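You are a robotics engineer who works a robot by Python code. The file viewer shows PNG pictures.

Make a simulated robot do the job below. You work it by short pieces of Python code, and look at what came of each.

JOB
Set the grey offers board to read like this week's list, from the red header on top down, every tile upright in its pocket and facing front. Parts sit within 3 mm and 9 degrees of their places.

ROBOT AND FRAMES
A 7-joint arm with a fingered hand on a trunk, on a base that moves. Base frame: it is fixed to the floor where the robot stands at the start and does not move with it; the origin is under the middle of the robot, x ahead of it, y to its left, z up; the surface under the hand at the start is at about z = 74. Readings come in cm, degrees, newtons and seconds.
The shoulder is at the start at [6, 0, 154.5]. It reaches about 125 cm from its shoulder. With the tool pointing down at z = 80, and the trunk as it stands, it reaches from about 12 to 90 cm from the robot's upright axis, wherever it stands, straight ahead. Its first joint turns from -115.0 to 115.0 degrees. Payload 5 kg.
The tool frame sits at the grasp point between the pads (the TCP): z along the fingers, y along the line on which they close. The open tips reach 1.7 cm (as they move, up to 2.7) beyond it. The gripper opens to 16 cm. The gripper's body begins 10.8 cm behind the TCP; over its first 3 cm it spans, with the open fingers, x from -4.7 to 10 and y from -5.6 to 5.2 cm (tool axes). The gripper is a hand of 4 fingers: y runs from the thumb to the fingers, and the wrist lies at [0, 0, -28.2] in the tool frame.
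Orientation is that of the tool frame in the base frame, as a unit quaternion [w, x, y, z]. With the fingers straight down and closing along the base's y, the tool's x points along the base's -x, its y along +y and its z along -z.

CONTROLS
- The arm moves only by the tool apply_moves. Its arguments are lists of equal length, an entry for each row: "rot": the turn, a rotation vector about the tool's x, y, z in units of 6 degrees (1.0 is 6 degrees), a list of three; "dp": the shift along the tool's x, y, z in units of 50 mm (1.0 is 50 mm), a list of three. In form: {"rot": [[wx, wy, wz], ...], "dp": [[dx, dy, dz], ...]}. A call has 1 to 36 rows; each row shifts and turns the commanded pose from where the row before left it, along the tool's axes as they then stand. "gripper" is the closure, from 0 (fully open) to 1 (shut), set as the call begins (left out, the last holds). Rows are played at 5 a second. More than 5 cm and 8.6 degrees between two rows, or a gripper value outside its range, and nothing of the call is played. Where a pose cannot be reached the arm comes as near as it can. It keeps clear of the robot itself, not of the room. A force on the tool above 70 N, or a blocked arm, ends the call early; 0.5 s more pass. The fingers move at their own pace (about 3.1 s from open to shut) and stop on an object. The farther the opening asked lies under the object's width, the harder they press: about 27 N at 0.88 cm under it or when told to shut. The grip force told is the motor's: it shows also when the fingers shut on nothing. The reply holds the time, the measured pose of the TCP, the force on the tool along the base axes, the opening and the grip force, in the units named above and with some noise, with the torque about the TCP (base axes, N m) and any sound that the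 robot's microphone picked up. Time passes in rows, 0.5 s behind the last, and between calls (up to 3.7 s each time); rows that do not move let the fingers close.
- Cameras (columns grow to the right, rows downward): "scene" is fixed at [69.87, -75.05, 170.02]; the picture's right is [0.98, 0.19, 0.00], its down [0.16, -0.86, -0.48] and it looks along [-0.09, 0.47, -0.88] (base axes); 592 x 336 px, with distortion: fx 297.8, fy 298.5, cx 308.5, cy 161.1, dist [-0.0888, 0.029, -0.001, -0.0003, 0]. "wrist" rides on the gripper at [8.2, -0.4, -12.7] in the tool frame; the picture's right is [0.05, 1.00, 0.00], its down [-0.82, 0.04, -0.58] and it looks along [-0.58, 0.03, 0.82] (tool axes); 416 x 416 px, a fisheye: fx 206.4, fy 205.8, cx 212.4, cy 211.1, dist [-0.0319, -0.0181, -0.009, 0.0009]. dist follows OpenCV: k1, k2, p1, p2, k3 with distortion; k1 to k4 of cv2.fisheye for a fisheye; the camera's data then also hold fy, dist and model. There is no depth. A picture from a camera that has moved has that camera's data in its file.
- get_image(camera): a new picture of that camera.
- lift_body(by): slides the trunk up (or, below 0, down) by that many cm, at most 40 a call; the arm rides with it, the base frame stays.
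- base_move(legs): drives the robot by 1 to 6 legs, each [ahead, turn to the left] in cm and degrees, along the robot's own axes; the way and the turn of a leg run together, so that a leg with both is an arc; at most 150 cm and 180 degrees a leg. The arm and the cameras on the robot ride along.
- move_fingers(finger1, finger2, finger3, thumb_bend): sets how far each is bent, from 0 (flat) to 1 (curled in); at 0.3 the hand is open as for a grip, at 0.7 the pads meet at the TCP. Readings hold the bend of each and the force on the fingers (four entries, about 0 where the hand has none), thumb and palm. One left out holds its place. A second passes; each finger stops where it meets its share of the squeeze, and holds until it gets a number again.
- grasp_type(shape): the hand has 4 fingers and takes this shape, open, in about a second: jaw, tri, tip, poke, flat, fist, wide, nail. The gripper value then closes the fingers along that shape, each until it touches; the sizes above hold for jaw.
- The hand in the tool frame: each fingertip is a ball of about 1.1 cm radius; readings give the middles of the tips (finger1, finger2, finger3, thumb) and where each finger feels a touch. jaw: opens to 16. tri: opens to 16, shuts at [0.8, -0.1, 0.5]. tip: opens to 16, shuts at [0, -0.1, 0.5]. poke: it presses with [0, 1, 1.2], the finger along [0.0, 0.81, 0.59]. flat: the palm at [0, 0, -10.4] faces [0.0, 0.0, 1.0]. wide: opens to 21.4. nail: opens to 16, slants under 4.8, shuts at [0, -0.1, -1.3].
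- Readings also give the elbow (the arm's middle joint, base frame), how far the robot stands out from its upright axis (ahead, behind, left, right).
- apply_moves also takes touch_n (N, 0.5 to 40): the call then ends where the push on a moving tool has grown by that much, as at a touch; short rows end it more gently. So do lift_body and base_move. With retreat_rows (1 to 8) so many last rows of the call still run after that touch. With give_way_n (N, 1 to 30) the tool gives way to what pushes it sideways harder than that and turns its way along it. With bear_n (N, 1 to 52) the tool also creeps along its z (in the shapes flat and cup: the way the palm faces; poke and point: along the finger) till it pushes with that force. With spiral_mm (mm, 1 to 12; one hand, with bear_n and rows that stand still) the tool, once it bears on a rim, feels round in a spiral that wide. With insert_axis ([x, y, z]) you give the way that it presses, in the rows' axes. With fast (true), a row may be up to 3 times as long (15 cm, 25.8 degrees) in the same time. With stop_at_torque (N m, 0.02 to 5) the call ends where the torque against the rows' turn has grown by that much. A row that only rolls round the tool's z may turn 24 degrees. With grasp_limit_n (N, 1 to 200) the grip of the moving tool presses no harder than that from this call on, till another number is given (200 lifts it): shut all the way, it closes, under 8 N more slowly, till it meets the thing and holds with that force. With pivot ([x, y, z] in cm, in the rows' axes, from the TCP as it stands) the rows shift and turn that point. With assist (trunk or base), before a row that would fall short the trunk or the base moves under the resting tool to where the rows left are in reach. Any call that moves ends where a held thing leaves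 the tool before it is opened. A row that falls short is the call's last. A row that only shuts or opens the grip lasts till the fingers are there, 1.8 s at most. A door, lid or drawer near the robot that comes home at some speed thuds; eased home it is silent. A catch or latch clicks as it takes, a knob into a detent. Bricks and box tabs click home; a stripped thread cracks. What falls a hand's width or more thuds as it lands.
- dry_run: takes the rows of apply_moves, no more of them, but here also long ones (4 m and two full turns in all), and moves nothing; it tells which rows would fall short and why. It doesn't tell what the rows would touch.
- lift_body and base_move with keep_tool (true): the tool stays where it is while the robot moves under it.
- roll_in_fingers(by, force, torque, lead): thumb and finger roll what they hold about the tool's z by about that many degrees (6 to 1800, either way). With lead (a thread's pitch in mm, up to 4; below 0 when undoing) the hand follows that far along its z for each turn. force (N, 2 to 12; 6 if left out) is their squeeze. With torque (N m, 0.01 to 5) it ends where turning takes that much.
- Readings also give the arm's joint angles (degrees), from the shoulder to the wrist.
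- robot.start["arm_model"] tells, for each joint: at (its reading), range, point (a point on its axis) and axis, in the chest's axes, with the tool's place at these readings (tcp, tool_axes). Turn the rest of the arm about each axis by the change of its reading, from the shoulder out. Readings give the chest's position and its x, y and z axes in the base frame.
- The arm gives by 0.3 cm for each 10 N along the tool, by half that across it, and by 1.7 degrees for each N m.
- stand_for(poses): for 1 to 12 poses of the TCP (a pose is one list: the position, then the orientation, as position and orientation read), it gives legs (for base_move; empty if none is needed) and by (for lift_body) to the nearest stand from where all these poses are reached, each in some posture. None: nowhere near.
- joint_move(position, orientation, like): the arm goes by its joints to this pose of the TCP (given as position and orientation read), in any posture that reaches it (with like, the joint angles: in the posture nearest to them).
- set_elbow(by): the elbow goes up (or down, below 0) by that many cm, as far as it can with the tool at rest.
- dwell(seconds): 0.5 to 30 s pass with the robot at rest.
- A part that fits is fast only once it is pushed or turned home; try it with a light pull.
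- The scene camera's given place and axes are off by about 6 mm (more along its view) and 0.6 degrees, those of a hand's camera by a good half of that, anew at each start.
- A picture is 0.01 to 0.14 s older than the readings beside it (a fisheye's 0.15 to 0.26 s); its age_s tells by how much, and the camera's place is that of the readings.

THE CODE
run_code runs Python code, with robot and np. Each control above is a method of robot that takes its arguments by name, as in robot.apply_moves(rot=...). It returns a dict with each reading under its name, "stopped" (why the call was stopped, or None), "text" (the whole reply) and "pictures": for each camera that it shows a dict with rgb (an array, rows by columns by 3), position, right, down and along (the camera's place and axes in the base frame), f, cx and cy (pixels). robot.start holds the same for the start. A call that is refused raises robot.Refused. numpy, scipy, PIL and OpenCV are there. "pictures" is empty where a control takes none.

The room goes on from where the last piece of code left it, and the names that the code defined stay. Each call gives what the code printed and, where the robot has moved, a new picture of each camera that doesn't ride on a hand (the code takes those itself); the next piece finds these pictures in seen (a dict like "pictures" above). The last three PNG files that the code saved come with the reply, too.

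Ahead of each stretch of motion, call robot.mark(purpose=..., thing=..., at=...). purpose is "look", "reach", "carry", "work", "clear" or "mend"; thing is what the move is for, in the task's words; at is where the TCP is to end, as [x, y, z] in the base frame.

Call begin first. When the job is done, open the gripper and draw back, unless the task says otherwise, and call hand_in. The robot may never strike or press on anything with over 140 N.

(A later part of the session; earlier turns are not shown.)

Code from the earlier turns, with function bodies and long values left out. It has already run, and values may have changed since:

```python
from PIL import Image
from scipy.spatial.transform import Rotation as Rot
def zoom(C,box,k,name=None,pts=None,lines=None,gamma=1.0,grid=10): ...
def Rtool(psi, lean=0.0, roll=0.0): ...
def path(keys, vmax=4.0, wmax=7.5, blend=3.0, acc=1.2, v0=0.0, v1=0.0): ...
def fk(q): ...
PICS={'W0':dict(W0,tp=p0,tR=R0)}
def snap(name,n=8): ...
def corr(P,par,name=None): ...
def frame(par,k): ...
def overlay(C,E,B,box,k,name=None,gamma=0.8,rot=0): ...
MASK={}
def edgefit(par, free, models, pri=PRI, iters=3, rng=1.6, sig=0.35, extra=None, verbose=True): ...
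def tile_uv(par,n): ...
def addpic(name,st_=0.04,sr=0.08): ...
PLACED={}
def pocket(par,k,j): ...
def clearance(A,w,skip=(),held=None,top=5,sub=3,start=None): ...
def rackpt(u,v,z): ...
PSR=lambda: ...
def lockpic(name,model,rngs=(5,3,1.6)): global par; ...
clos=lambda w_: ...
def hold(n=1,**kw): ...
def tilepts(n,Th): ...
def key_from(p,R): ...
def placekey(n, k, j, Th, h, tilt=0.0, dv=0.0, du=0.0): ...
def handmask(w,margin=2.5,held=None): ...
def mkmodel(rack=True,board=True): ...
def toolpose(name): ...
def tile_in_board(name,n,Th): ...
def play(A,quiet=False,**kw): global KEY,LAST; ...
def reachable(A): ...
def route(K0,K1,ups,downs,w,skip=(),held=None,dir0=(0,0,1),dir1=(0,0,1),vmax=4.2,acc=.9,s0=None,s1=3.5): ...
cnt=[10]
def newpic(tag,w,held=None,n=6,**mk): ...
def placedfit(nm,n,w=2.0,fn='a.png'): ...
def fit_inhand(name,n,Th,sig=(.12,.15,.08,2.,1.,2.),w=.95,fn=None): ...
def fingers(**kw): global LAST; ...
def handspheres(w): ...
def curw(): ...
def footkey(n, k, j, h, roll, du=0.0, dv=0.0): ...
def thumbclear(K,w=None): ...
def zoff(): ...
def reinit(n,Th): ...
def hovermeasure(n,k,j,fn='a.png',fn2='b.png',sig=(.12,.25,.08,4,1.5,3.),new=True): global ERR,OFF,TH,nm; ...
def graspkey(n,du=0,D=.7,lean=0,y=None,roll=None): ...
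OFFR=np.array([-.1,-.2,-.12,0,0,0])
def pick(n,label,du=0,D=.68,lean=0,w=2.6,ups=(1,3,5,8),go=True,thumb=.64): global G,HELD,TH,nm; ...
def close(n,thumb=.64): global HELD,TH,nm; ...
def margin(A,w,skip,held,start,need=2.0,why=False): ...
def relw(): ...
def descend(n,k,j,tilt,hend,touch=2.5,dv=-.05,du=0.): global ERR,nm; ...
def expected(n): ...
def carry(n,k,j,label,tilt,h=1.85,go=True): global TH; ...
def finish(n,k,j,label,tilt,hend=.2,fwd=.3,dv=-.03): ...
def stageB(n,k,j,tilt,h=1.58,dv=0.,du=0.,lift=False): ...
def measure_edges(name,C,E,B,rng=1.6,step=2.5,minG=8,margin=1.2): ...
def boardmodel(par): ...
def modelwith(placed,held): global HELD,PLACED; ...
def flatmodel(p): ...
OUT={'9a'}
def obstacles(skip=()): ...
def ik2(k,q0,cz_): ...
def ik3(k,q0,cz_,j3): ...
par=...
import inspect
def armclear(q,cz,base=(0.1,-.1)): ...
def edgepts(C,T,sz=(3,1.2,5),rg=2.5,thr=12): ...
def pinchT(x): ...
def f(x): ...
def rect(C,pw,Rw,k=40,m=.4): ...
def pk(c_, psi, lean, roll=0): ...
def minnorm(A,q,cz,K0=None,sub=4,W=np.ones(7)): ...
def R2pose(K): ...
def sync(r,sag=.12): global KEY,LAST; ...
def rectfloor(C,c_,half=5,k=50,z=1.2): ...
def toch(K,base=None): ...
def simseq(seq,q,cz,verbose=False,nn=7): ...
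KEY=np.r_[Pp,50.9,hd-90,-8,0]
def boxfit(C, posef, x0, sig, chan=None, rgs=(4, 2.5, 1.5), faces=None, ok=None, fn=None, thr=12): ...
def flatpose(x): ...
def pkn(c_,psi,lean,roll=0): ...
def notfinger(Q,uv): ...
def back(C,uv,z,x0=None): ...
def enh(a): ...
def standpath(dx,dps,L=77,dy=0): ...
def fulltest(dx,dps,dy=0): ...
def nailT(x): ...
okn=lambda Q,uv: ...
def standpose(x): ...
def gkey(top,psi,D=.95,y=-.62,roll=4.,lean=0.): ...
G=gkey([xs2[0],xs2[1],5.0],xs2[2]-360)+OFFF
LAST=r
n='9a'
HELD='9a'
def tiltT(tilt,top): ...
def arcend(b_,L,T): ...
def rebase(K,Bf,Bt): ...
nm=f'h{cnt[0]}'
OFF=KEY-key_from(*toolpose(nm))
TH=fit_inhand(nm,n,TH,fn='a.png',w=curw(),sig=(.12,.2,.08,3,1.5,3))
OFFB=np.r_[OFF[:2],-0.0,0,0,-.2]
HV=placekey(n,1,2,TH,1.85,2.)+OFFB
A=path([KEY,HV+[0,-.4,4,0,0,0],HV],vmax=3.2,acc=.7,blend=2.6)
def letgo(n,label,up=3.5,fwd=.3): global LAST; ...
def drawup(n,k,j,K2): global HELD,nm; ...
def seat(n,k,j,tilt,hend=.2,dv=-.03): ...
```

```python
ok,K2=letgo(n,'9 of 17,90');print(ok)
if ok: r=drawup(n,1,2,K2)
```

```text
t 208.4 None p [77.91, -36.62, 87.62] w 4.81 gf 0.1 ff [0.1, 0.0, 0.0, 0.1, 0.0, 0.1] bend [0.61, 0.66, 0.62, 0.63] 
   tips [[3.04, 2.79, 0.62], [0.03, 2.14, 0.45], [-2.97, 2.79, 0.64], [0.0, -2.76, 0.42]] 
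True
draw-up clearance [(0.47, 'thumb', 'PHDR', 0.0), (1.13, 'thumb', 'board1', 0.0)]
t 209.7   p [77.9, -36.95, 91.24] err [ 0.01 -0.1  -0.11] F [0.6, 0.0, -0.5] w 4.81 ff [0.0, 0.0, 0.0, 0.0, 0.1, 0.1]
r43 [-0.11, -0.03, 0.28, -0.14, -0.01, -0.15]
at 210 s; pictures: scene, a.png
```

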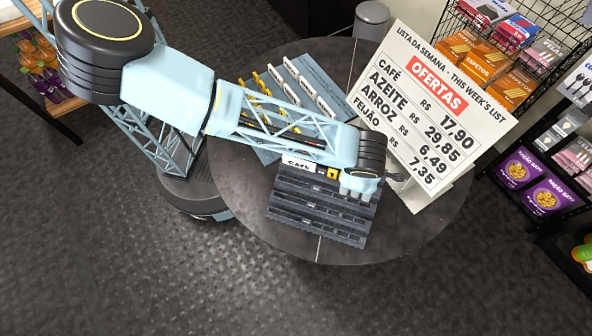

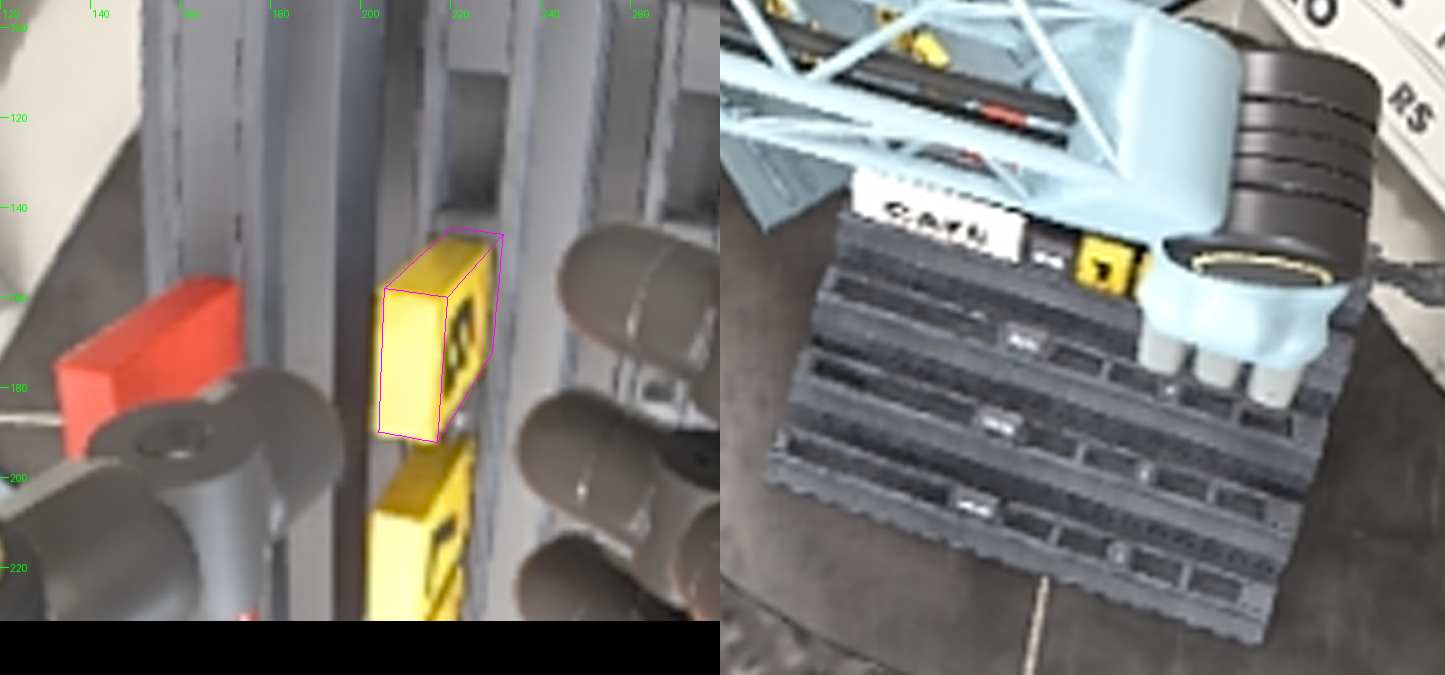

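```python
TODO=[('0b',1,3),('AZEITE',2,'w'),('2b',2,0),('9b',2,1),('8b',2,2),('5a',2,3),('ARROZ',3,'w'),('6b',3,1),('4',3,2),('9c',3,3),('FEIJAO',4,'w'),('7a',4,1),('3',4,2),('5b',4,3)]
for w_,y_,ro,D_ in ((2.6,-.15,-2.5,.68),(2.6,-.15,-2.5,.9),(2.6,-.2,0,.9),(2.4,-.15,-2.5,.9),(2.4,-.15,-4,.9)):
    G_=graspkey('0b',0,D_,0,y=y_,roll=ro);print(w_,y_,ro,D_,[x[:3] for x in clearance([G_],w_,start=G_,top=7)])
TD=(np.array([0,-.73,-.25]),Rot.from_euler('x',-15,degrees=True).as_matrix());TW=(np.array([0,.11,-.1]),Rot.from_euler('x',4,degrees=True).as_matrix())
def simall(q,K0,cz,todo):
    for n_,k_,j_ in todo:
        G_=graspkey(n_,0,.9,0);P_=placekey(n_,k_,j_,TD if len(n_)<3 else TW,.2,1 if len(n_)<3 else 9);out=[]
        for Ka,Kb in ((K0,G_),(G_,P_)):
            mid=(Ka+Kb)/2;mid[2]=max(Ka[2],Kb[2])+9;B=path([Ka,Ka+[0,0,6,0,0,0],mid,Kb+[0,0,7,0,0,0],Kb],vmax=7,wmax=12,acc=3,blend=[4,20,4])
            Q_=minnorm([toch(K) for K in B],q,cz,K0=toch(Ka),sub=1);q=Q_[-1];out.append((np.round(q),round(fk(q)[2][3][2]+cz),round(Q_[:,3].max())))
        print(n_,*out[0],'|',*out[1]);K0=P_
np.set_printoptions(linewidth=220,suppress=True)
simall(np.array(LAST['joint angles']),KEY,147.3,TODO)
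```

```text
2.6 -0.15 -2.5 0.68 [(0.57, 'thumb', '0b'), (0.75, 'f2', '0b'), (0.8, 'f2', '5a'), (0.99, 'f1', '1a'), (0.99, 'f3', '0a'), (1.03, 'f1', '5b'), (1.03, 'f3', '4')]
2.6 -0.15 -2.5 0.9 [(0.57, 'thumb', '0b'), (0.69, 'f2', '5a'), (0.75, 'f2', '0b'), (0.94, 'f1', '5b'), (0.94, 'f3', '4'), (0.99, 'f1', '1a'), (0.99, 'f3', '0a')]
2.6 -0.2 0 0.9 [(0.51, 'f2', '5a'), (0.52, 'thumb', '0b'), (0.78, 'f1', '5b'), (0.78, 'f3', '4'), (0.8, 'f2', '0b'), (1.04, 'f1', '1a'), (1.04, 'f3', '0a')]
2.4 -0.15 -2.5 0.9 [(0.46, 'thumb', '0b'), (0.64, 'f2', '0b'), (0.77, 'f2', '5a'), (0.9, 'f1', '1a'), (0.9, 'f3', '0a'), (1.01, 'f1', '5b'), (1.01, 'f3', '4')]
2.4 -0.15 -4 0.9 [(0.46, 'thumb', '0b'), (0.64, 'f2', '0b'), (0.86, 'f2', '5a'), (0.9, 'f1', '1a'), (0.9, 'f3', '0a'), (1.09, 'f1', '5b'), (1.09, 'f3', '4')]
0b [ 29. 101.  37. 125.  47. -59.  68.] 135 133 | [ 47.  97.  54.  55. 125. -55. -88.] 139 131
AZEITE [  9.  82.  20.  95. 104. -24.  24.] 150 102 | [ 54.  79.  30.  98. 107. -27. -59.] 153 111
2b [ 21.  81.  18. 112.  62. -23.  56.] 151 119 | [ 20.  81. -16.  76.  52.  41.  29.] 151 117
9b [ 52.  96.  29. 129.  41. -54.  52.] 138 135 | [ 55.  94.  48.  69. 125. -47. -88.] 141 134
8b [-24.  89.  -6. 134. 172.  41. -16.] 144 141 | [ 51.  97.  51.  58. 126. -53. -92.] 138 140
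5a [ 42. 106.  35. 130.  40. -66.  63.] 130 137 | [ 47. 100.  55.  47. 126. -58. -95.] 136 136
ARROZ [ -4.  80.  16. 105.  86. -18.  56.] 152 111 | [ 25.  77. -11.  93.  51.  20.  20.] 155 117
6b [ 39.  89.  29. 121.  51. -42.  54.] 144 127 | [ 19.  89. -24.  61.  56.  51.  31.] 144 126
4 [-33.  86.  -1. 132. 179.  35. -12.] 147 139 | [ 51. 101.  52.  49. 127. -56. -99.] 135 138
9c [ -6.  83. -13. 125. 155.  28. -20.] 149 130 | [  45.  105.   56.   35.  129.  -61. -104.] 132 129
FEIJAO [ 11.  93.  35. 118.  58. -47.  75.] 141 125 | [ 30.  80. -10.  86.  44.  21.  23.] 151 127
7a [ 35.  84.  23. 117.  55. -31.  52.] 149 122 | [ 24.  94. -26.  52.  54.  54.  33.] 140 121
3 [ -6.  79. -12. 107. 110.  11.  27.] 153 112 | [ 25. 100. -26.  36.  50.  60.  42.] 135 111
5b [ 21.  89.  21. 128. 217.  42. -95.] 144 134 | [  33.  117.   -3.   -5.  197.  -76. -121.] 121 133
at 210 s; pictures: none, as the robot has not moved
```

```python
def close(n,thumb=.652):
    global nm,TH,HELD
    r=fingers(finger2=.79,thumb_bend=thumb) if len(n)<3 else hold(1,gripper=clos(.6))
    HELD=n;u,v,wd,zt=tile_uv(par,n)
    def nominal():
        tp,tR=toolpose(nm);return reinit(n,(tR.T@(rackpt(u,v,zt)-tp),tR.T@Rtool(PSR())))
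    nm=newpic('c',curw(),held=(n,nominal()),board=False);TH=nominal();TH=fit_inhand(nm,n,TH,fn='c.png',w=curw(),sig=(.12,.2,.08,3,1.5,3))
    return r['finger forces'][4]>2.2
def pick(n,label,du=0,D=None,lean=0,w=2.6,ups=(1,3,5,8),go=True,roll=None):
    global nm,TH,HELD,G
    dig=len(n)<3;D=(.9 if dig else .7) if D is None else D
    G=graspkey(n,du,D,lean,y=-.2 if dig else None,roll=(-1.5 if dig else None) if roll is None else roll)+OFFR;A,m=route(KEY,G,ups,(7,9,12),w)
    print('at grasp',[x for x in clearance([G-OFFR],w,start=G-OFFR,top=12) if x[2]!=n][:4])
    if m<0 or not reachable(list(A)+[G+[0,0,6,0,0,0]] if len(A)<36 else A) or not go: print(clearance(A,w,top=8));return False
    robot.mark(purpose='reach',thing=label,at=G[:3].tolist())
    r=play(A,gripper=clos(w))
    if r['stopped']: return False
    nm=newpic('g',w,board=False);tp,tR=toolpose(nm);o,R=frame(par,'r');e=(tp-(G-OFFR)[:3])@R;e[2]=r['position'][2]+.05-(G-OFFR)[2];print('grasp err uvz',e,key_from(tp,tR)[3:]-G[3:],'off',KEY[:3]-tp)
    if abs(e).max()>.55: return False
    if abs(e[0])>.4 or abs(e[1])>.3 or abs(e[2])>.22: play([KEY+np.r_[R@np.where(abs(e)>.13,-e,0),0,0,0]],quiet=True)
    return close(n)
def expected(n):
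    rv=np.degrees(Rot.from_matrix(TH[1]).as_rotvec());top=TH[0].copy()
    if len(n)>2: rv[0]=4.;top[1]=.11
    else: rv[0]=-14.;top[1]=-.73;rv[2]=0
    return top,Rot.from_rotvec(np.radians(rv)).as_matrix()
OFFR=np.array([-.1,-.1,-.02,0,0,-.2]);OFFB=np.array([-.08,-.12,.1,0,0,-.2])
n='0b';print(pick(n,'0 of 17,90'))
```

```text
route margin 0.08 rows 21 via [ 77.89 -36.85  94.35] [ 56.75 -16.99  97.82] [35.61  2.87 86.29] list (10.1, 'thumb', 'liststand', 0.0)
at grasp [(0.59, 'f2', '5a', 0.0), (0.85, 'f1', '5b', 0.0), (0.85, 'f3', '4', 0.0), (1.04, 'f1', '1a', 0.0)]
t 214.5   p [35.68, 2.77, 79.15] err [ 0.07 -0.1  -0.14] F [0.0, 0.8, 0.3] w 2.78 ff [0.1, 0.0, 0.0, 0.1, 0.0, 0.1]
   j [33.6, 104.1, 38.9, 125.7, 45.2, -62.6, 64.4] tips [[3.01, 2.34, 0.58], [0.0, 2.29, 0.59], [-2.94, 2.35, 0.59], [0.05, -2.53, 0.34]] 
g44 [-0.14, 0.12, -0.0, -0.1, -0.12, -0.04]
grasp err uvz [ 0.07  0.07 -0.11] [0.17 0.26 0.18] off [-0.2  -0.1   0.07]
t 215.8 None p [35.69, 2.77, 79.16] w 4.13 gf 2.1 ff [0.0, 2.0, 0.0, 0.0, 2.2, 0.0] bend [0.64, 0.74, 0.63, 0.66] 
   tips [[3.01, 2.34, 0.58], [0.0, 0.4, -0.19], [-2.94, 2.35, 0.59], [0.07, -2.37, 0.49]] [None, [0.15, -0.13, -0.03], None, [0.01, -1.41, 0.44]]
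c45 [-0.09, 0.05, -0.04, -0.04, -0.12, -0.01]
inhand n 54 rms 0.27 top [-0.35 -0.81 -0.37] bottom [-0.31 -0.16  4.59] rot [-7.45  0.32 -0.67] sd [0.03 0.01 0.05 0.27 0.29 0.46]
False
at 216 s; pictures: scene, c.png
```

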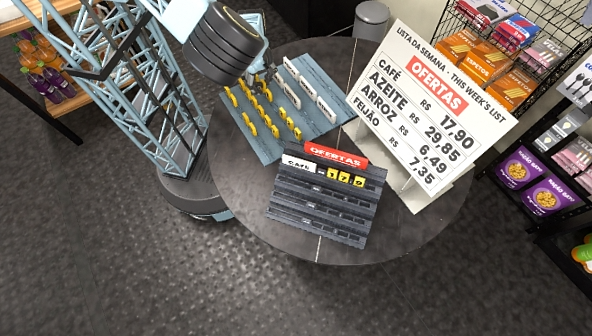

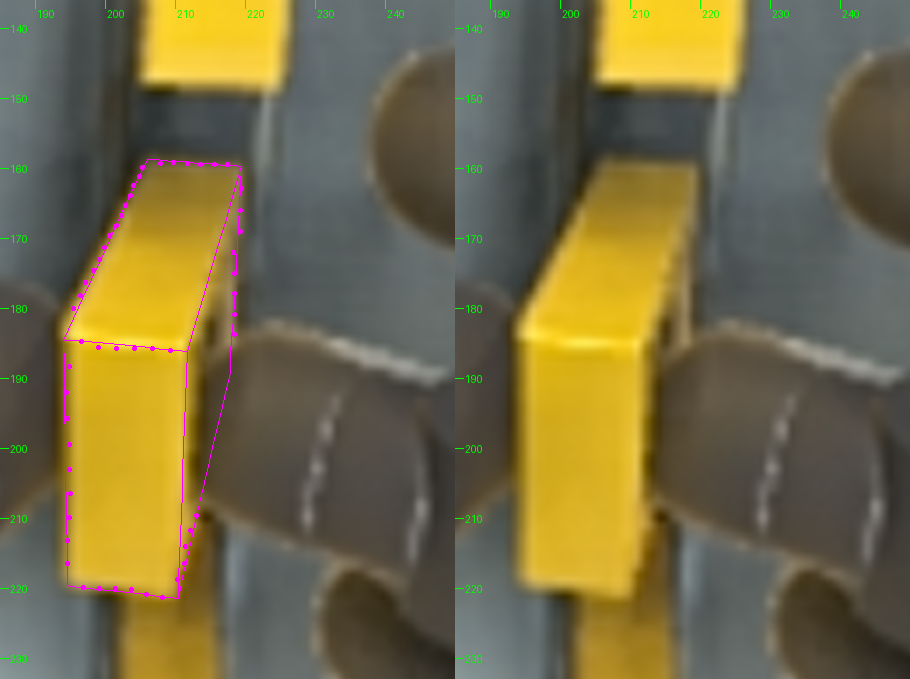

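```python
print(carry(n,1,3,'0 of 17,90',1.))
```

```text
route margin 0.05 rows 23 via [35.61  2.87 86.29] [ 61.97 -27.64 100.02] [ 82.18 -37.05  95.88] list (6.84, 'thumb', 'liststand', 23.0)
t 220.9   p [82.23, -37.19, 89.15] err [ 0.05 -0.14 -0.23] F [-0.2, 0.7, -0.4] w 4.18 ff [0.1, 3.2, 0.0, 0.0, 3.2, 0.0]
   j [47.3, 97.0, 58.1, 56.4, 119.6, -57.8, -85.1] tips [[3.01, 2.34, 0.58], [-0.01, 0.39, -0.14], [-2.94, 2.35, 0.59], [0.04, -2.45, 0.31]] [None, [0.03, -0.26, -0.08], None, [-0.01, -1.54, 0.13]]
h46 [0.04, -0.19, -0.0, 0.24, 0.06, -0.14]
inhand n 47 rms 0.21 top [-0.28 -0.87 -0.5 ] bottom [-0.32 -0.36  4.47] rot [-5.79 -0.51 -0.05] sd [0.04 0.01 0.07 0.24 0.28 0.44]
>> bottom - pocket [-0.07  0.68  1.99] yaw lean tilt [-0.03 -1.2   8.99]
   off [-0.03 -0.01  0.18  0.14  0.38  0.02]
True
at 221 s; pictures: scene, a.png, b.png
```

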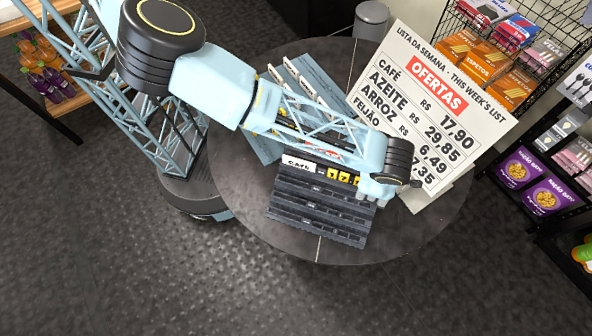

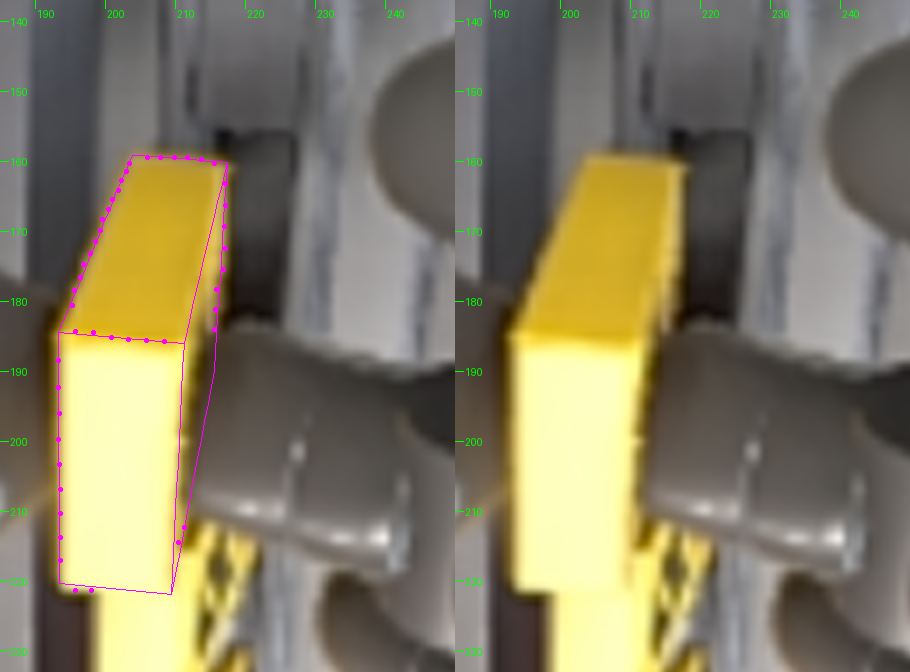

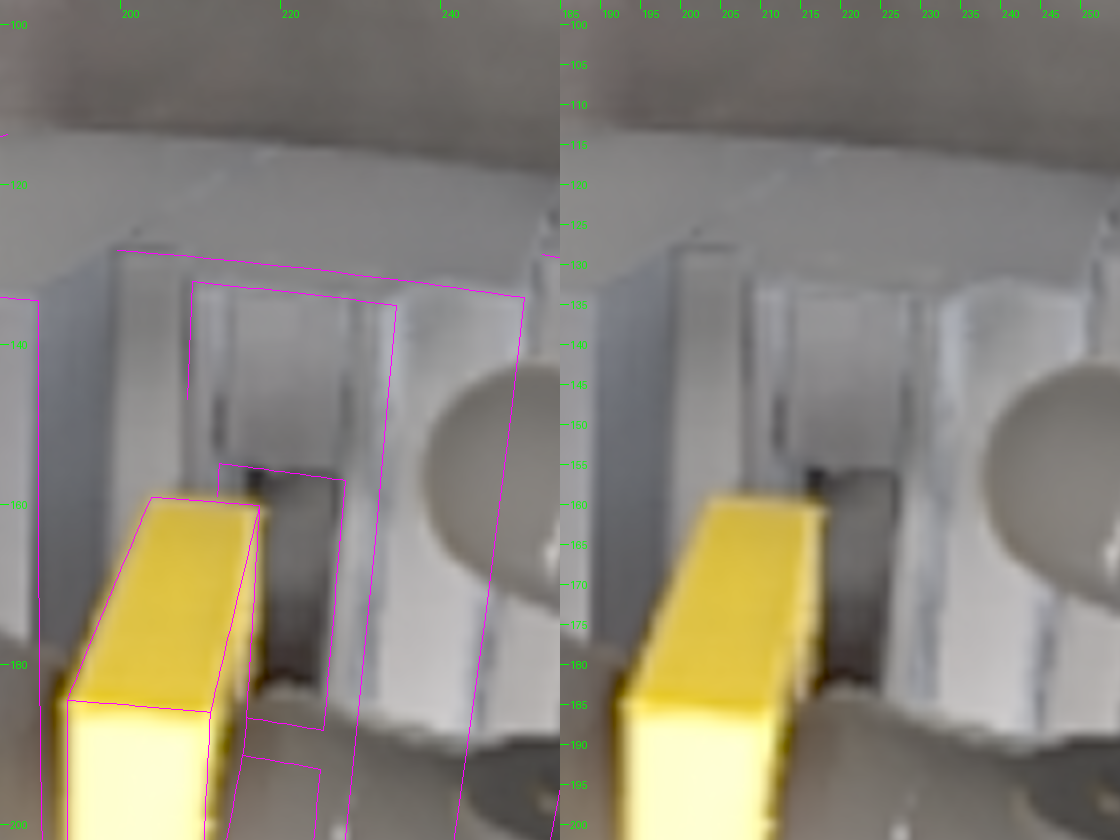

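```python
for tilt in (2,4,6): K=placekey(n,1,3,TH,.2,tilt);print(tilt,thumbclear(K))
def expected(n):
    rv=np.degrees(Rot.from_matrix(TH[1]).as_rotvec());top=TH[0].copy()
    if len(n)>2: rv[0]=4.;top[1]=.11
    else: rv[2]=0
    return top,Rot.from_rotvec(np.radians(rv)).as_matrix()
ok=seat(n,1,3,4.)
```

```text
2 [(0.91, 'thumb', 'board0', 0.0), (1.04, 'thumb', 'board1', 0.0), (1.49, 'f3', 'P9a', 0.0)]
4 [(1.02, 'thumb', 'board0', 0.0), (1.2, 'thumb', 'board1', 0.0), (1.47, 'thumb', 'P9a', 0.0)]
6 [(1.13, 'thumb', 'board0', 0.0), (1.36, 'thumb', 'board1', 0.0), (1.43, 'thumb', 'P9a', 0.0)]
stage B step [-0.07 -0.33 -0.34  0.16  1.22 -4.99]
t 222.2   p [82.02, -37.5, 88.98] err [-0.09 -0.12 -0.06] F [-0.3, 0.0, -0.1] w 4.18 ff [0.0, 3.2, 0.1, 0.1, 3.3, 0.0]
   j [46.8, 94.9, 55.1, 60.2, 115.8, -54.1, -79.9] tips [[3.01, 2.34, 0.58], [-0.01, 0.39, -0.14], [-2.94, 2.35, 0.59], [0.04, -2.45, 0.31]] [None, [0.01, -0.32, -0.06], None, [-0.02, -1.49, 0.23]]
h47 [0.05, -0.09, 0.04, 0.18, 0.1, -0.13]
inhand n 47 rms 0.19 top [-0.28 -0.85 -0.5 ] bottom [-0.32 -0.35  4.47] rot [-5.82 -0.53  0.43] sd [0.03 0.01 0.07 0.24 0.27 0.41]
>> bottom - pocket [ 0.06 -0.02  1.59] yaw lean tilt [-0.4   0.36  4.4 ]
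   off [-0.06 -0.    0.12  0.02 -0.07 -0.4 ]
first step [-0.03  0.   -0.19  0.36 -0.37 -0.39] end clearance [(1.03, 'thumb', 'board0', 0.0), (1.21, 'thumb', 'board1', 0.0), (1.45, 'thumb', 'P9a', 0.0)]
t 223.9   p [82.17, -37.51, 87.38] err [ 0.08 -0.16 -0.11] F [-0.3, 0.6, 0.0] w 4.19 ff [0.0, 2.3, 0.0, 0.0, 3.6, 0.0]
   j [45.7, 96.2, 54.8, 57.9, 115.6, -54.6, -80.8] tips [[3.01, 2.34, 0.58], [0.02, 0.39, -0.26], [-2.94, 2.35, 0.59], [-0.05, -2.37, 0.54]] [None, [0.05, -0.29, -0.13], None, [-0.07, -1.38, 0.46]]
i48 [-0.04, -0.01, 0.01, -0.04, 0.0, -0.02]
>> foot - pocket [ 0.03 -0.06  0.16] yaw lean tilt [ 0.13 -0.14  3.73]
   top face shift px [ 0.38 -0.64]
in
at 224 s; pictures: scene, a.png, b.png
```

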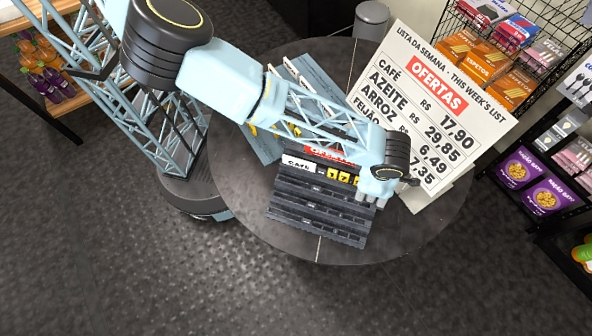

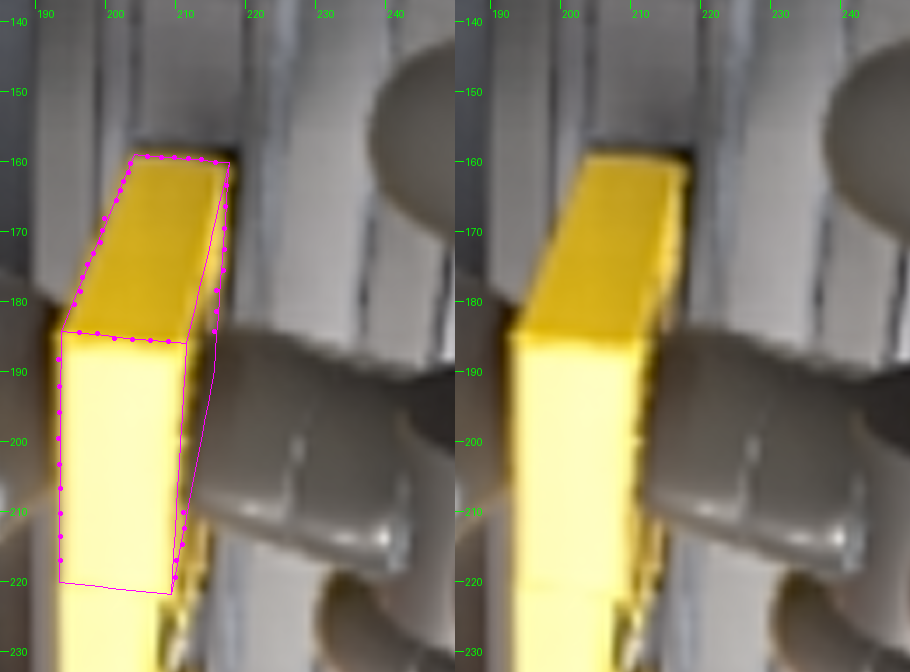

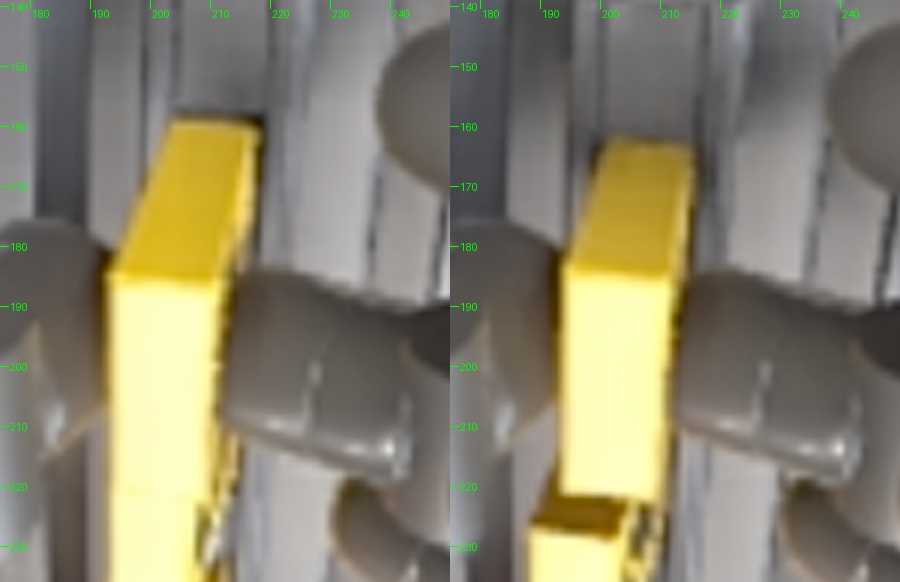

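```python
ok,K2=letgo(n,'0 of 17,90');print(ok)
if ok: r=drawup(n,1,3,K2)
```

```text
t 225.2 None p [81.85, -37.48, 87.46] w 4.32 gf 0.4 ff [0.1, 0.1, 0.0, 0.0, 0.8, 0.0] bend [0.64, 0.63, 0.63, 0.64] 
   tips [[3.01, 2.34, 0.58], [0.06, 2.39, 0.56], [-2.94, 2.35, 0.59], [0.01, -2.56, 0.58]] [None, None, None, [-0.06, -1.42, 0.45]]
False
at 225 s; pictures: scene
```

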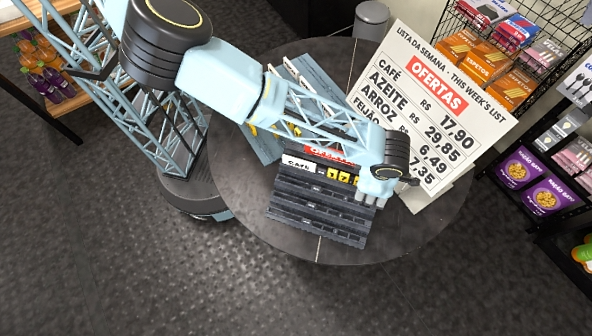

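```python
nm=newpic('q',curw(),held=(n,TH),rack=False)
T_=fit_inhand(nm,n,TH,fn='a.png',w=curw(),sig=(.2,.3,.15,5,3,4));pb,ang=tile_in_board(nm,n,T_);print(pb-pocket(par,1,3),ang)
I=Image.new('RGB',(1200,700));I.paste(zoom(PICS['i48'],(165,140,265,256),6,None,gamma=.8),(0,0));I.paste(zoom(PICS[nm],(165,140,265,256),6,None,gamma=.8),(600,0));I.save('b.png')
print(toolpose('i48')[0],toolpose(nm)[0],LAST['contact_force'])
```

```text
q49 [0.05, 0.0, 0.03, -0.04, 0.12, 0.01]
inhand n 65 rms 0.32 top [-0.27 -0.75 -0.31] bottom [-0.66 -0.57  4.67] rot [-2.11 -4.52  0.99] sd [0.04 0.01 0.07 0.23 0.3  0.34]
[-0.41  0.22 -0.02] [-0.34 -4.08  7.45]
[ 82.19 -37.37  87.5 ] [ 82.07 -37.33  87.47] [1.0, 0.9, 0.1]
at 225 s; pictures: a.png, b.png
```

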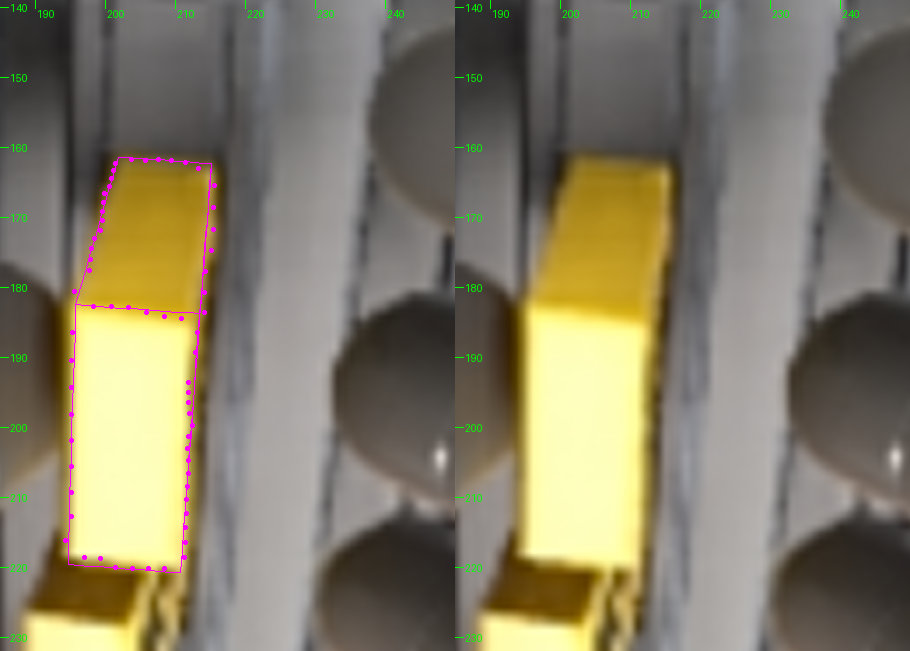

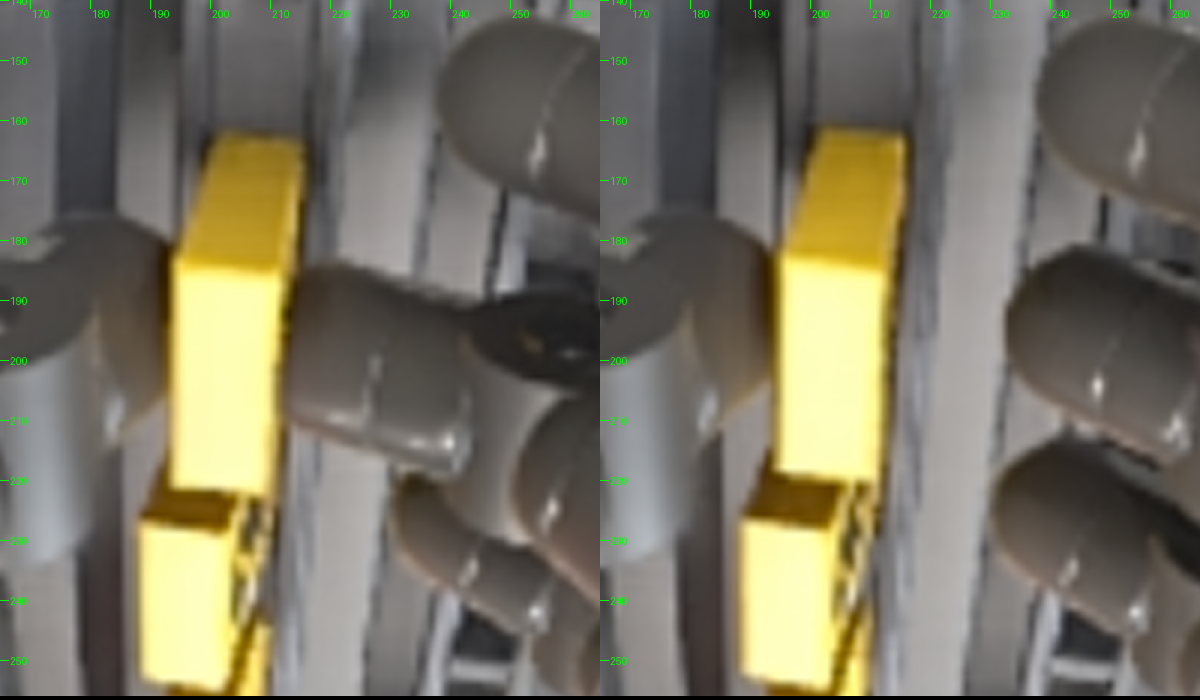

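```python
o,Rb=frame(par,'b');d_=lambda v,z:KEY+np.r_[Rb@[0,v,z],0,0,0]
A=[d_(.25,0.03),d_(.38,.15),d_(.4,.6),d_(.35,1.6),d_(.2,2.8),d_(.1,3.5)]
print(clearance(A,curw(),[n],top=2))
r=play(A,quiet=True);PLACED[n]=(1,3);HELD=None
nm=newpic('r',curw(),rack=False);placedfit(nm,n)
for n_ in ('AZEITE','ARROZ','FEIJAO'):
  for ro in (-3.5,2,5):
    for du,le in ((0,0),(-2,0),(-2,5)):
        if n_!='AZEITE' and du: continue
        G_=graspkey(n_,du,.7,le,roll=ro);print(n_,ro,du,le,[x[:3] for x in clearance([G_],2.6,start=G_,top=14) if x[2]!=n_][:3],[x[:3] for x in clearance([G_],2.6,start=G_,top=999) if x[2]=='list'][0])
for rv in (4,0,-3):
    T_=(np.array([0,.0,-.1]),Rot.from_euler('x',rv,degrees=True).as_matrix())
    print(rv,[(t_,clearance([placekey('AZEITE',2,'w',T_,.2,t_)],(1.7,1.4,1.4),['AZEITE'],start=placekey('AZEITE',2,'w',T_,.2,t_),top=1)[0][:3]) for t_ in (2,4,6,8,10)])
```

```text
[(0.8, 'thumb', 'board1', 2.0), (0.87, 'thumb', 'board0', 1.0)]
t 226.9   p [82.1, -37.26, 90.88] err [-0.   -0.01 -0.11] F [-0.2, -0.3, 0.2] w 4.23 ff [0.0, 0.0, 0.1, 0.1, 0.1, 0.0]
r50 [0.22, -0.04, -0.01, 0.03, 0.2, -0.17]
AZEITE -3.5 0 0 [(-2.22, 'cam', 'list'), (2.91, 'wrist', 'list'), (2.96, 'palm', 'list')] (-2.22, 'cam', 'list')
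AZEITE -3.5 -2 0 [(-0.25, 'cam', 'list'), (1.89, 'f3', 'ARROZ'), (2.79, 'f3', 'LEITE')] (-0.25, 'cam', 'list')
AZEITE -3.5 -2 5 [(0.91, 'cam', 'list'), (1.92, 'f3', 'ARROZ'), (2.59, 'f3', 'LEITE')] (0.91, 'cam', 'list')
AZEITE 2 0 0 [(-1.05, 'cam', 'list'), (2.95, 'palm', 'list'), (3.08, 'f1', 'rack')] (-1.05, 'cam', 'list')
AZEITE 2 -2 0 [(-0.17, 'cam', 'list'), (1.89, 'f3', 'ARROZ'), (2.52, 'f3', 'LEITE')] (-0.17, 'cam', 'list')
AZEITE 2 -2 5 [(1.04, 'cam', 'list'), (1.9, 'f3', 'ARROZ'), (2.29, 'f3', 'LEITE')] (1.04, 'cam', 'list')
AZEITE 5 0 0 [(-0.43, 'cam', 'list'), (2.96, 'f1', 'rack'), (2.96, 'f2', 'rack')] (-0.43, 'cam', 'list')
AZEITE 5 -2 0 [(0.15, 'cam', 'list'), (1.88, 'f3', 'ARROZ'), (2.37, 'f3', 'LEITE')] (0.15, 'cam', 'list')
AZEITE 5 -2 5 [(1.32, 'cam', 'list'), (1.89, 'f3', 'ARROZ'), (2.12, 'f3', 'LEITE')] (1.32, 'cam', 'list')
ARROZ -3.5 0 0 [(1.9, 'f1', 'LEITE'), (1.9, 'f2', 'LEITE'), (1.9, 'f3', 'LEITE')] (10.74, 'cam', 'list')
ARROZ 2 0 0 [(1.53, 'f1', 'LEITE'), (1.53, 'f2', 'LEITE'), (1.53, 'f3', 'LEITE')] (10.75, 'cam', 'list')
ARROZ 5 0 0 [(1.33, 'f1', 'LEITE'), (1.33, 'f2', 'LEITE'), (1.33, 'f3', 'LEITE')] (10.79, 'cam', 'list')
FEIJAO -3.5 0 0 [(1.92, 'f3', '0a'), (2.1, 'thumb', 'ACUCAR'), (2.51, 'f2', '0a')] (24.46, 'cam', 'list')
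FEIJAO 2 0 0 [(1.56, 'f3', '0a'), (2.21, 'f2', '0a'), (2.52, 'thumb', 'ACUCAR')] (24.78, 'cam', 'list')
FEIJAO 5 0 0 [(1.35, 'f3', '0a'), (2.05, 'f2', '0a'), (2.71, 'thumb', 'ACUCAR')] (24.97, 'cam', 'list')
4 [(2, (-0.65, 'thumb', 'PCAFE')), (4, (-0.35, 'thumb', 'PCAFE')), (6, (-0.07, 'thumb', 'PCAFE')), (8, (0.21, 'thumb', 'PCAFE')), (10, (0.51, 'thumb', 'PCAFE'))]
0 [(2, (-0.36, 'thumb', 'PCAFE')), (4, (-0.06, 'thumb', 'PCAFE')), (6, (0.23, 'thumb', 'PCAFE')), (8, (0.53, 'thumb', 'PCAFE')), (10, (0.83, 'thumb', 'PCAFE'))]
-3 [(2, (-0.13, 'thumb', 'PCAFE')), (4, (0.17, 'thumb', 'PCAFE')), (6, (0.46, 'thumb', 'PCAFE')), (8, (0.76, 'thumb', 'PCAFE')), (10, (1.06, 'thumb', 'PCAFE'))]
at 227 s; pictures: scene, a.png
```

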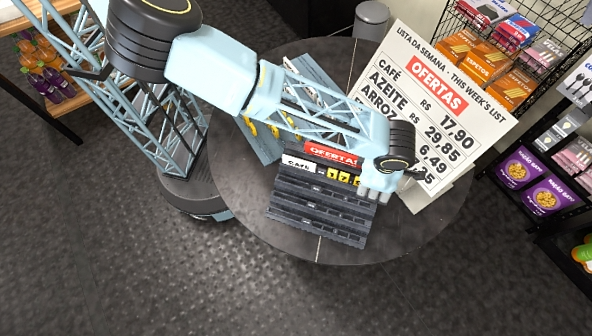

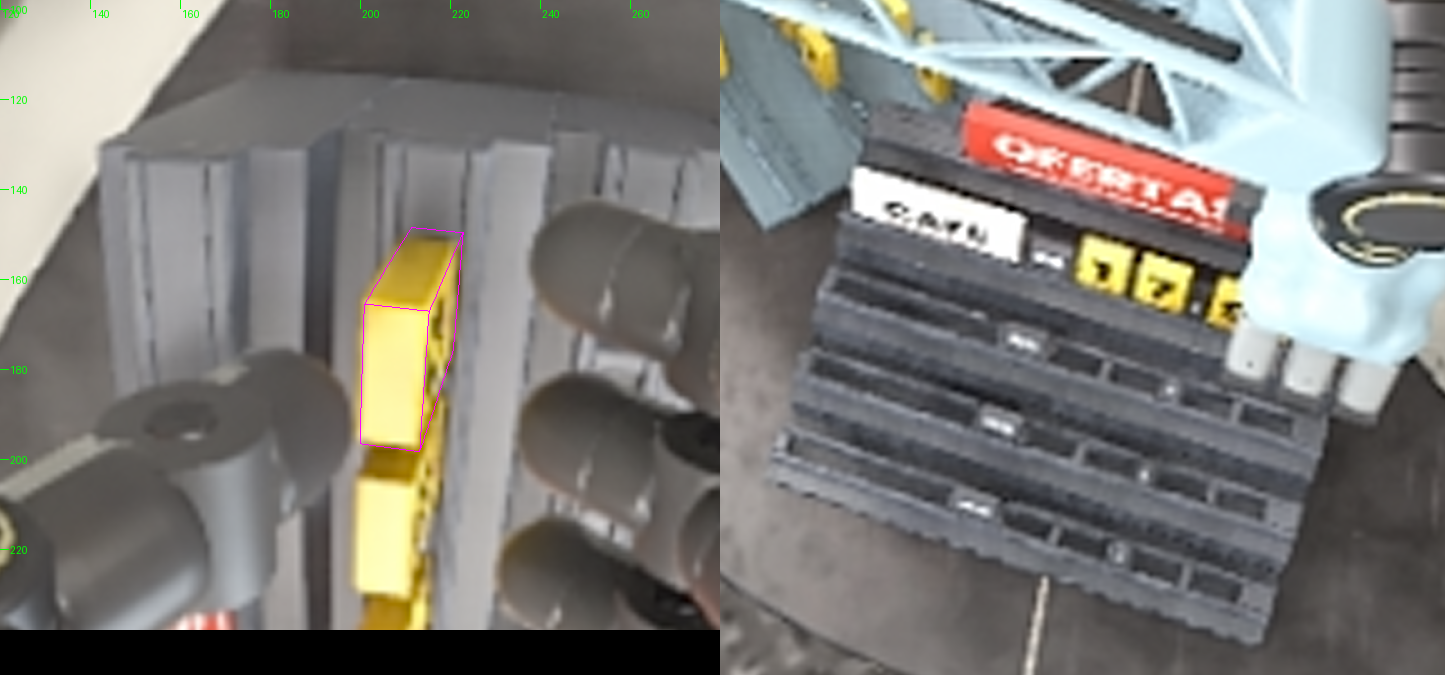

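```python
def expected(n):
    return TH[0].copy(),TH[1].copy()
n='AZEITE'
for le,D_ in ((8,.85),(10,.9)):
    G_=graspkey(n,-2,D_,le,roll=4);print(le,[x[:3] for x in clearance([G_],2.6,start=G_,top=8)])
    u,v,wd,zt=tile_uv(par,n);R_=Rtool(*G_[3:]);T_=(R_.T@(rackpt(u,v,zt)-G_[:3]),R_.T@Rtool(PSR()))
    print([(t_,clearance([placekey(n,2,'w',T_,.2,t_)],(1.7,1.4,1.4),[n],start=placekey(n,2,'w',T_,.2,t_),top=1)[0][:3]) for t_ in (3,5,7)])
OFFR=np.array([-.15,-.1,.03,0,0,-.2])
print(pick(n,'AZEITE',du=-2,D=.85,lean=9,roll=4,go=False))
```

```text
8 [(0.53, 'f3', 'AZEITE'), (0.56, 'f2', 'AZEITE'), (0.59, 'f1', 'AZEITE'), (0.73, 'thumb', 'AZEITE'), (1.91, 'f3', 'ARROZ'), (1.92, 'cam', 'list'), (1.96, 'f3', 'LEITE'), (2.43, 'f3', 'rack')]
[(3, (-0.05, 'thumb', 'PCAFE')), (5, (0.25, 'thumb', 'PCAFE')), (7, (0.54, 'thumb', 'PCAFE'))]
10 [(0.52, 'f3', 'AZEITE'), (0.56, 'f2', 'AZEITE'), (0.59, 'f1', 'AZEITE'), (0.73, 'thumb', 'AZEITE'), (1.81, 'f3', 'LEITE'), (1.92, 'f3', 'ARROZ'), (2.28, 'f3', 'rack'), (2.41, 'cam', 'list')]
[(3, (-0.07, 'thumb', 'PCAFE')), (5, (0.22, 'thumb', 'PCAFE')), (7, (0.51, 'thumb', 'PCAFE'))]
route margin 0.06 rows 17 via [ 82.1  -37.25  93.99] [ 66.7  -22.86  97.68] [61.64 -2.39 86.37] list (2.25, 'cam', 'list', 17.0)
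at grasp [(1.9, 'f3', 'LEITE', 0.0), (1.91, 'f3', 'ARROZ', 0.0), (2.17, 'cam', 'list', 0.0), (2.38, 'f3', 'rack', 0.0)]
[(0.56, 'thumb', 'AZEITE', 16.3), (0.71, 'f3', 'AZEITE', 15.7), (0.74, 'f2', 'AZEITE', 16.0), (0.77, 'f1', 'AZEITE', 16.0), (1.81, 'f3', 'LEITE', 17.0), (1.94, 'thumb', 'PHDR', 3.3), (1.97, 'thumb', 'P0b', 0.0), (1.99, 'f3', 'ARROZ', 15.7)]
False
at 227 s; pictures: scene
```

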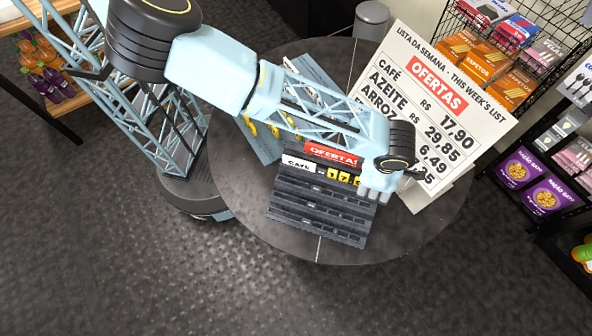

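```python
def lagged(A,K0=None,tau=.2):
    A=np.array([KEY if K0 is None else K0]+list(A)+[A[-1]]*3);t=np.arange(0,len(A)-1+1e-6,.1);U=np.stack([np.interp(t,np.arange(len(A)),A[:,j]) for j in range(6)],1);x=U[0].copy();out=[]
    for u_ in U: x=x+(u_-x)*(.02/tau);out.append(x)
    return np.array(out)[5::5]
G_=graspkey(n,-2,.85,9,roll=4)+OFFR;A,m=route(KEY,G_,(1,3,5,8),(7,9,12),2.6)
c_=clearance(lagged(A),2.6,top=10,sub=1);print(c_)
print([round(min(x[0] for x in clearance([K],2.6,start=K,top=999) if x[2]=='list'),1) for K in lagged(A)[::2]])
if min(x[0] for x in c_ if x[2]!=n)>1.2: print(pick(n,'AZEITE',du=-2,D=.85,lean=9,roll=4))
```

```text
route margin 0.06 rows 17 via [ 82.1  -37.25  93.99] [ 66.7  -22.86  97.68] [61.64 -2.39 86.37] list (2.25, 'cam', 'list', 17.0)
[(0.53, 'thumb', 'AZEITE', 35.0), (0.71, 'f3', 'AZEITE', 40.0), (0.74, 'f2', 'AZEITE', 40.0), (0.77, 'f1', 'AZEITE', 40.0), (1.67, 'thumb', 'PHDR', 8.0), (1.83, 'f3', 'LEITE', 40.0), (1.97, 'thumb', 'P0b', 0.0), (1.99, 'f3', 'ARROZ', 40.0), (2.08, 'f3', 'PHDR', 12.0), (2.19, 'f2', 'P0b', 0.0)]
[7.8, 7.9, 8.1, 8.5, 8.8, 9.2, 9.4, 9.2, 8.3, 6.9, 4.9, 3.1, 4.0, 5.2, 3.8, 3.0, 2.5, 2.3, 2.3, 2.3]
route margin 0.06 rows 17 via [ 82.1  -37.25  93.99] [ 66.7  -22.86  97.68] [61.64 -2.39 86.37] list (2.25, 'cam', 'list', 17.0)
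at grasp [(1.9, 'f3', 'LEITE', 0.0), (1.91, 'f3', 'ARROZ', 0.0), (2.17, 'cam', 'list', 0.0), (2.38, 'f3', 'rack', 0.0)]
t 230.6   p [61.62, -2.48, 79.05] err [-0.02 -0.09 -0.32] F [-0.1, -0.6, 0.3] w 2.66 ff [0.1, 0.0, 0.0, 0.1, 0.1, 0.1]
   j [25.4, 91.1, 38.6, 104.5, 58.3, -45.2, 52.0] tips [[3.01, 2.34, 0.58], [0.04, 2.47, 0.59], [-2.94, 2.35, 0.59], [-0.02, -2.56, 0.38]] 
g51 [0.06, 0.0, -0.34, 0.01, 0.13, -0.12]
grasp err uvz [ 0.08 -0.07 -0.24] [ 0.05 -0.32  0.22] off [-0.15  0.01 -0.18]
t 231.1   p [61.65, -2.52, 79.45] err [ 0.01 -0.13 -0.16] F [-0.2, -1.0, -0.2] w 2.66 ff [0.1, 0.0, 0.1, 0.0, 0.1, 0.1]
t 232.4   p [61.64, -2.53, 79.4] err [-0.   -0.14 -0.21] F [0.3, 0.3, -0.1] w 1.11 ff [3.9, 3.8, 3.3, 0.0, 10.5, 0.1]
   j [25.5, 90.9, 38.7, 104.8, 58.4, -45.2, 52.0] tips [[3.01, 1.48, 0.62], [-0.05, 1.44, 0.65], [-3.03, 1.44, 0.6], [0.05, -1.54, 0.31]] [[3.01, 0.65, 0.54], [0.01, 0.63, 0.57], [-2.96, 0.64, 0.59], [0.01, -0.59, 0.31]]
c52 [0.05, -0.07, 0.1, 0.09, 0.16, 0.02]
inhand n 60 rms 0.24 top [2.06 0.13 0.14] bottom [1.25 0.1  5.08] rot [ 0.34 -9.32  0.16] sd [0.01 0.03 0.03 2.41 0.94 0.39]
True
at 232 s; pictures: scene, c.png
```

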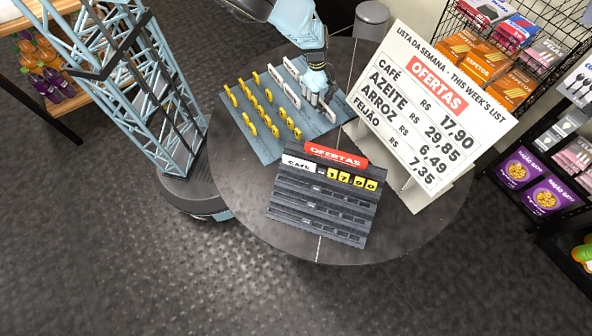

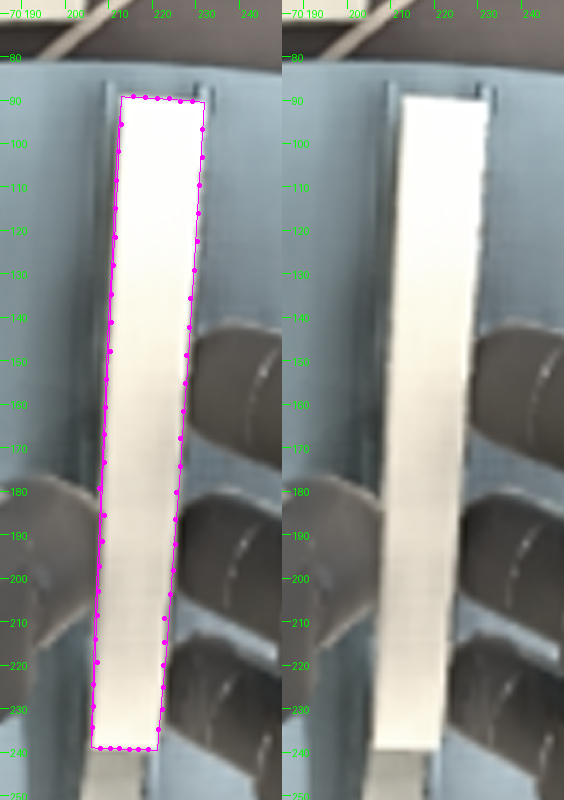

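```python
def settilt(Th,th,zp=.45):
    # same tile, turned about the pad line (tool x through the pads) to in-hand tilt th
    rv=np.degrees(Rot.from_matrix(Th[1]).as_rotvec());dR=Rot.from_euler('x',th-rv[0],degrees=True).as_matrix();c_=np.array([0,Th[0][1],zp]);return c_+dR@(Th[0]-c_),dR@Th[1]
TH=settilt(TH,1.)
for t_ in (5,7,9): print(t_,thumbclear(placekey(n,2,'w',TH,.3,t_)))
HV=placekey(n,2,'w',TH,1.85,7.5)+OFFB
A,m=route(KEY,HV,(7,9,12),(6.5,8.5,11,14),curw(),skip=[n],held=tilepts(n,TH),s0=2.,s1=4.2)
print(clearance(lagged(A),curw(),[n],tilepts(n,TH),top=8,sub=1),reachable(A))
print([round(min(x[0] for x in clearance([K],curw(),[n],tilepts(n,TH),start=K,top=999) if x[2]=='list'),1) for K in lagged(A)[::2]])
```

```text
5 [(-0.11, 'thumb', 'PCAFE', 0.0), (1.28, 'thumb', 'board2', 0.0), (1.36, 'thumb', 'board3', 0.0)]
7 [(0.18, 'thumb', 'PCAFE', 0.0), (1.39, 'thumb', 'board2', 0.0), (1.53, 'thumb', 'board3', 0.0)]
9 [(0.47, 'thumb', 'PCAFE', 0.0), (1.5, 'thumb', 'board2', 0.0), (1.57, 'f3', 'board7', 0.0)]
route margin 0.22 rows 17 via [61.64 -2.39 86.61] [ 58.01 -25.54 101.16] [ 56.05 -38.    93.61] list (2.3, 'cam', 'list', 0.0)
[(0.1, 'tile', 'rack', 0.0), (0.69, 'tile', 'board7', 40.0), (0.71, 'tile', 'table', 0.0), (0.84, 'tile', 'board8', 35.0), (1.24, 'thumb', 'PCAFE', 40.0), (1.38, 'tile', 'PHDR', 24.0), (1.58, 'f3', 'ARROZ', 0.0), (1.89, 'tile', 'board2', 34.0)] True
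[2.3, 2.4, 2.8, 3.5, 4.8, 4.2, 5.8, 7.8, 9.9, 12.5, 15.3, 17.9, 20.4, 22.6, 24.1, 24.9, 25.3, 25.4, 25.5, 25.5]
at 232 s; pictures: scene
```

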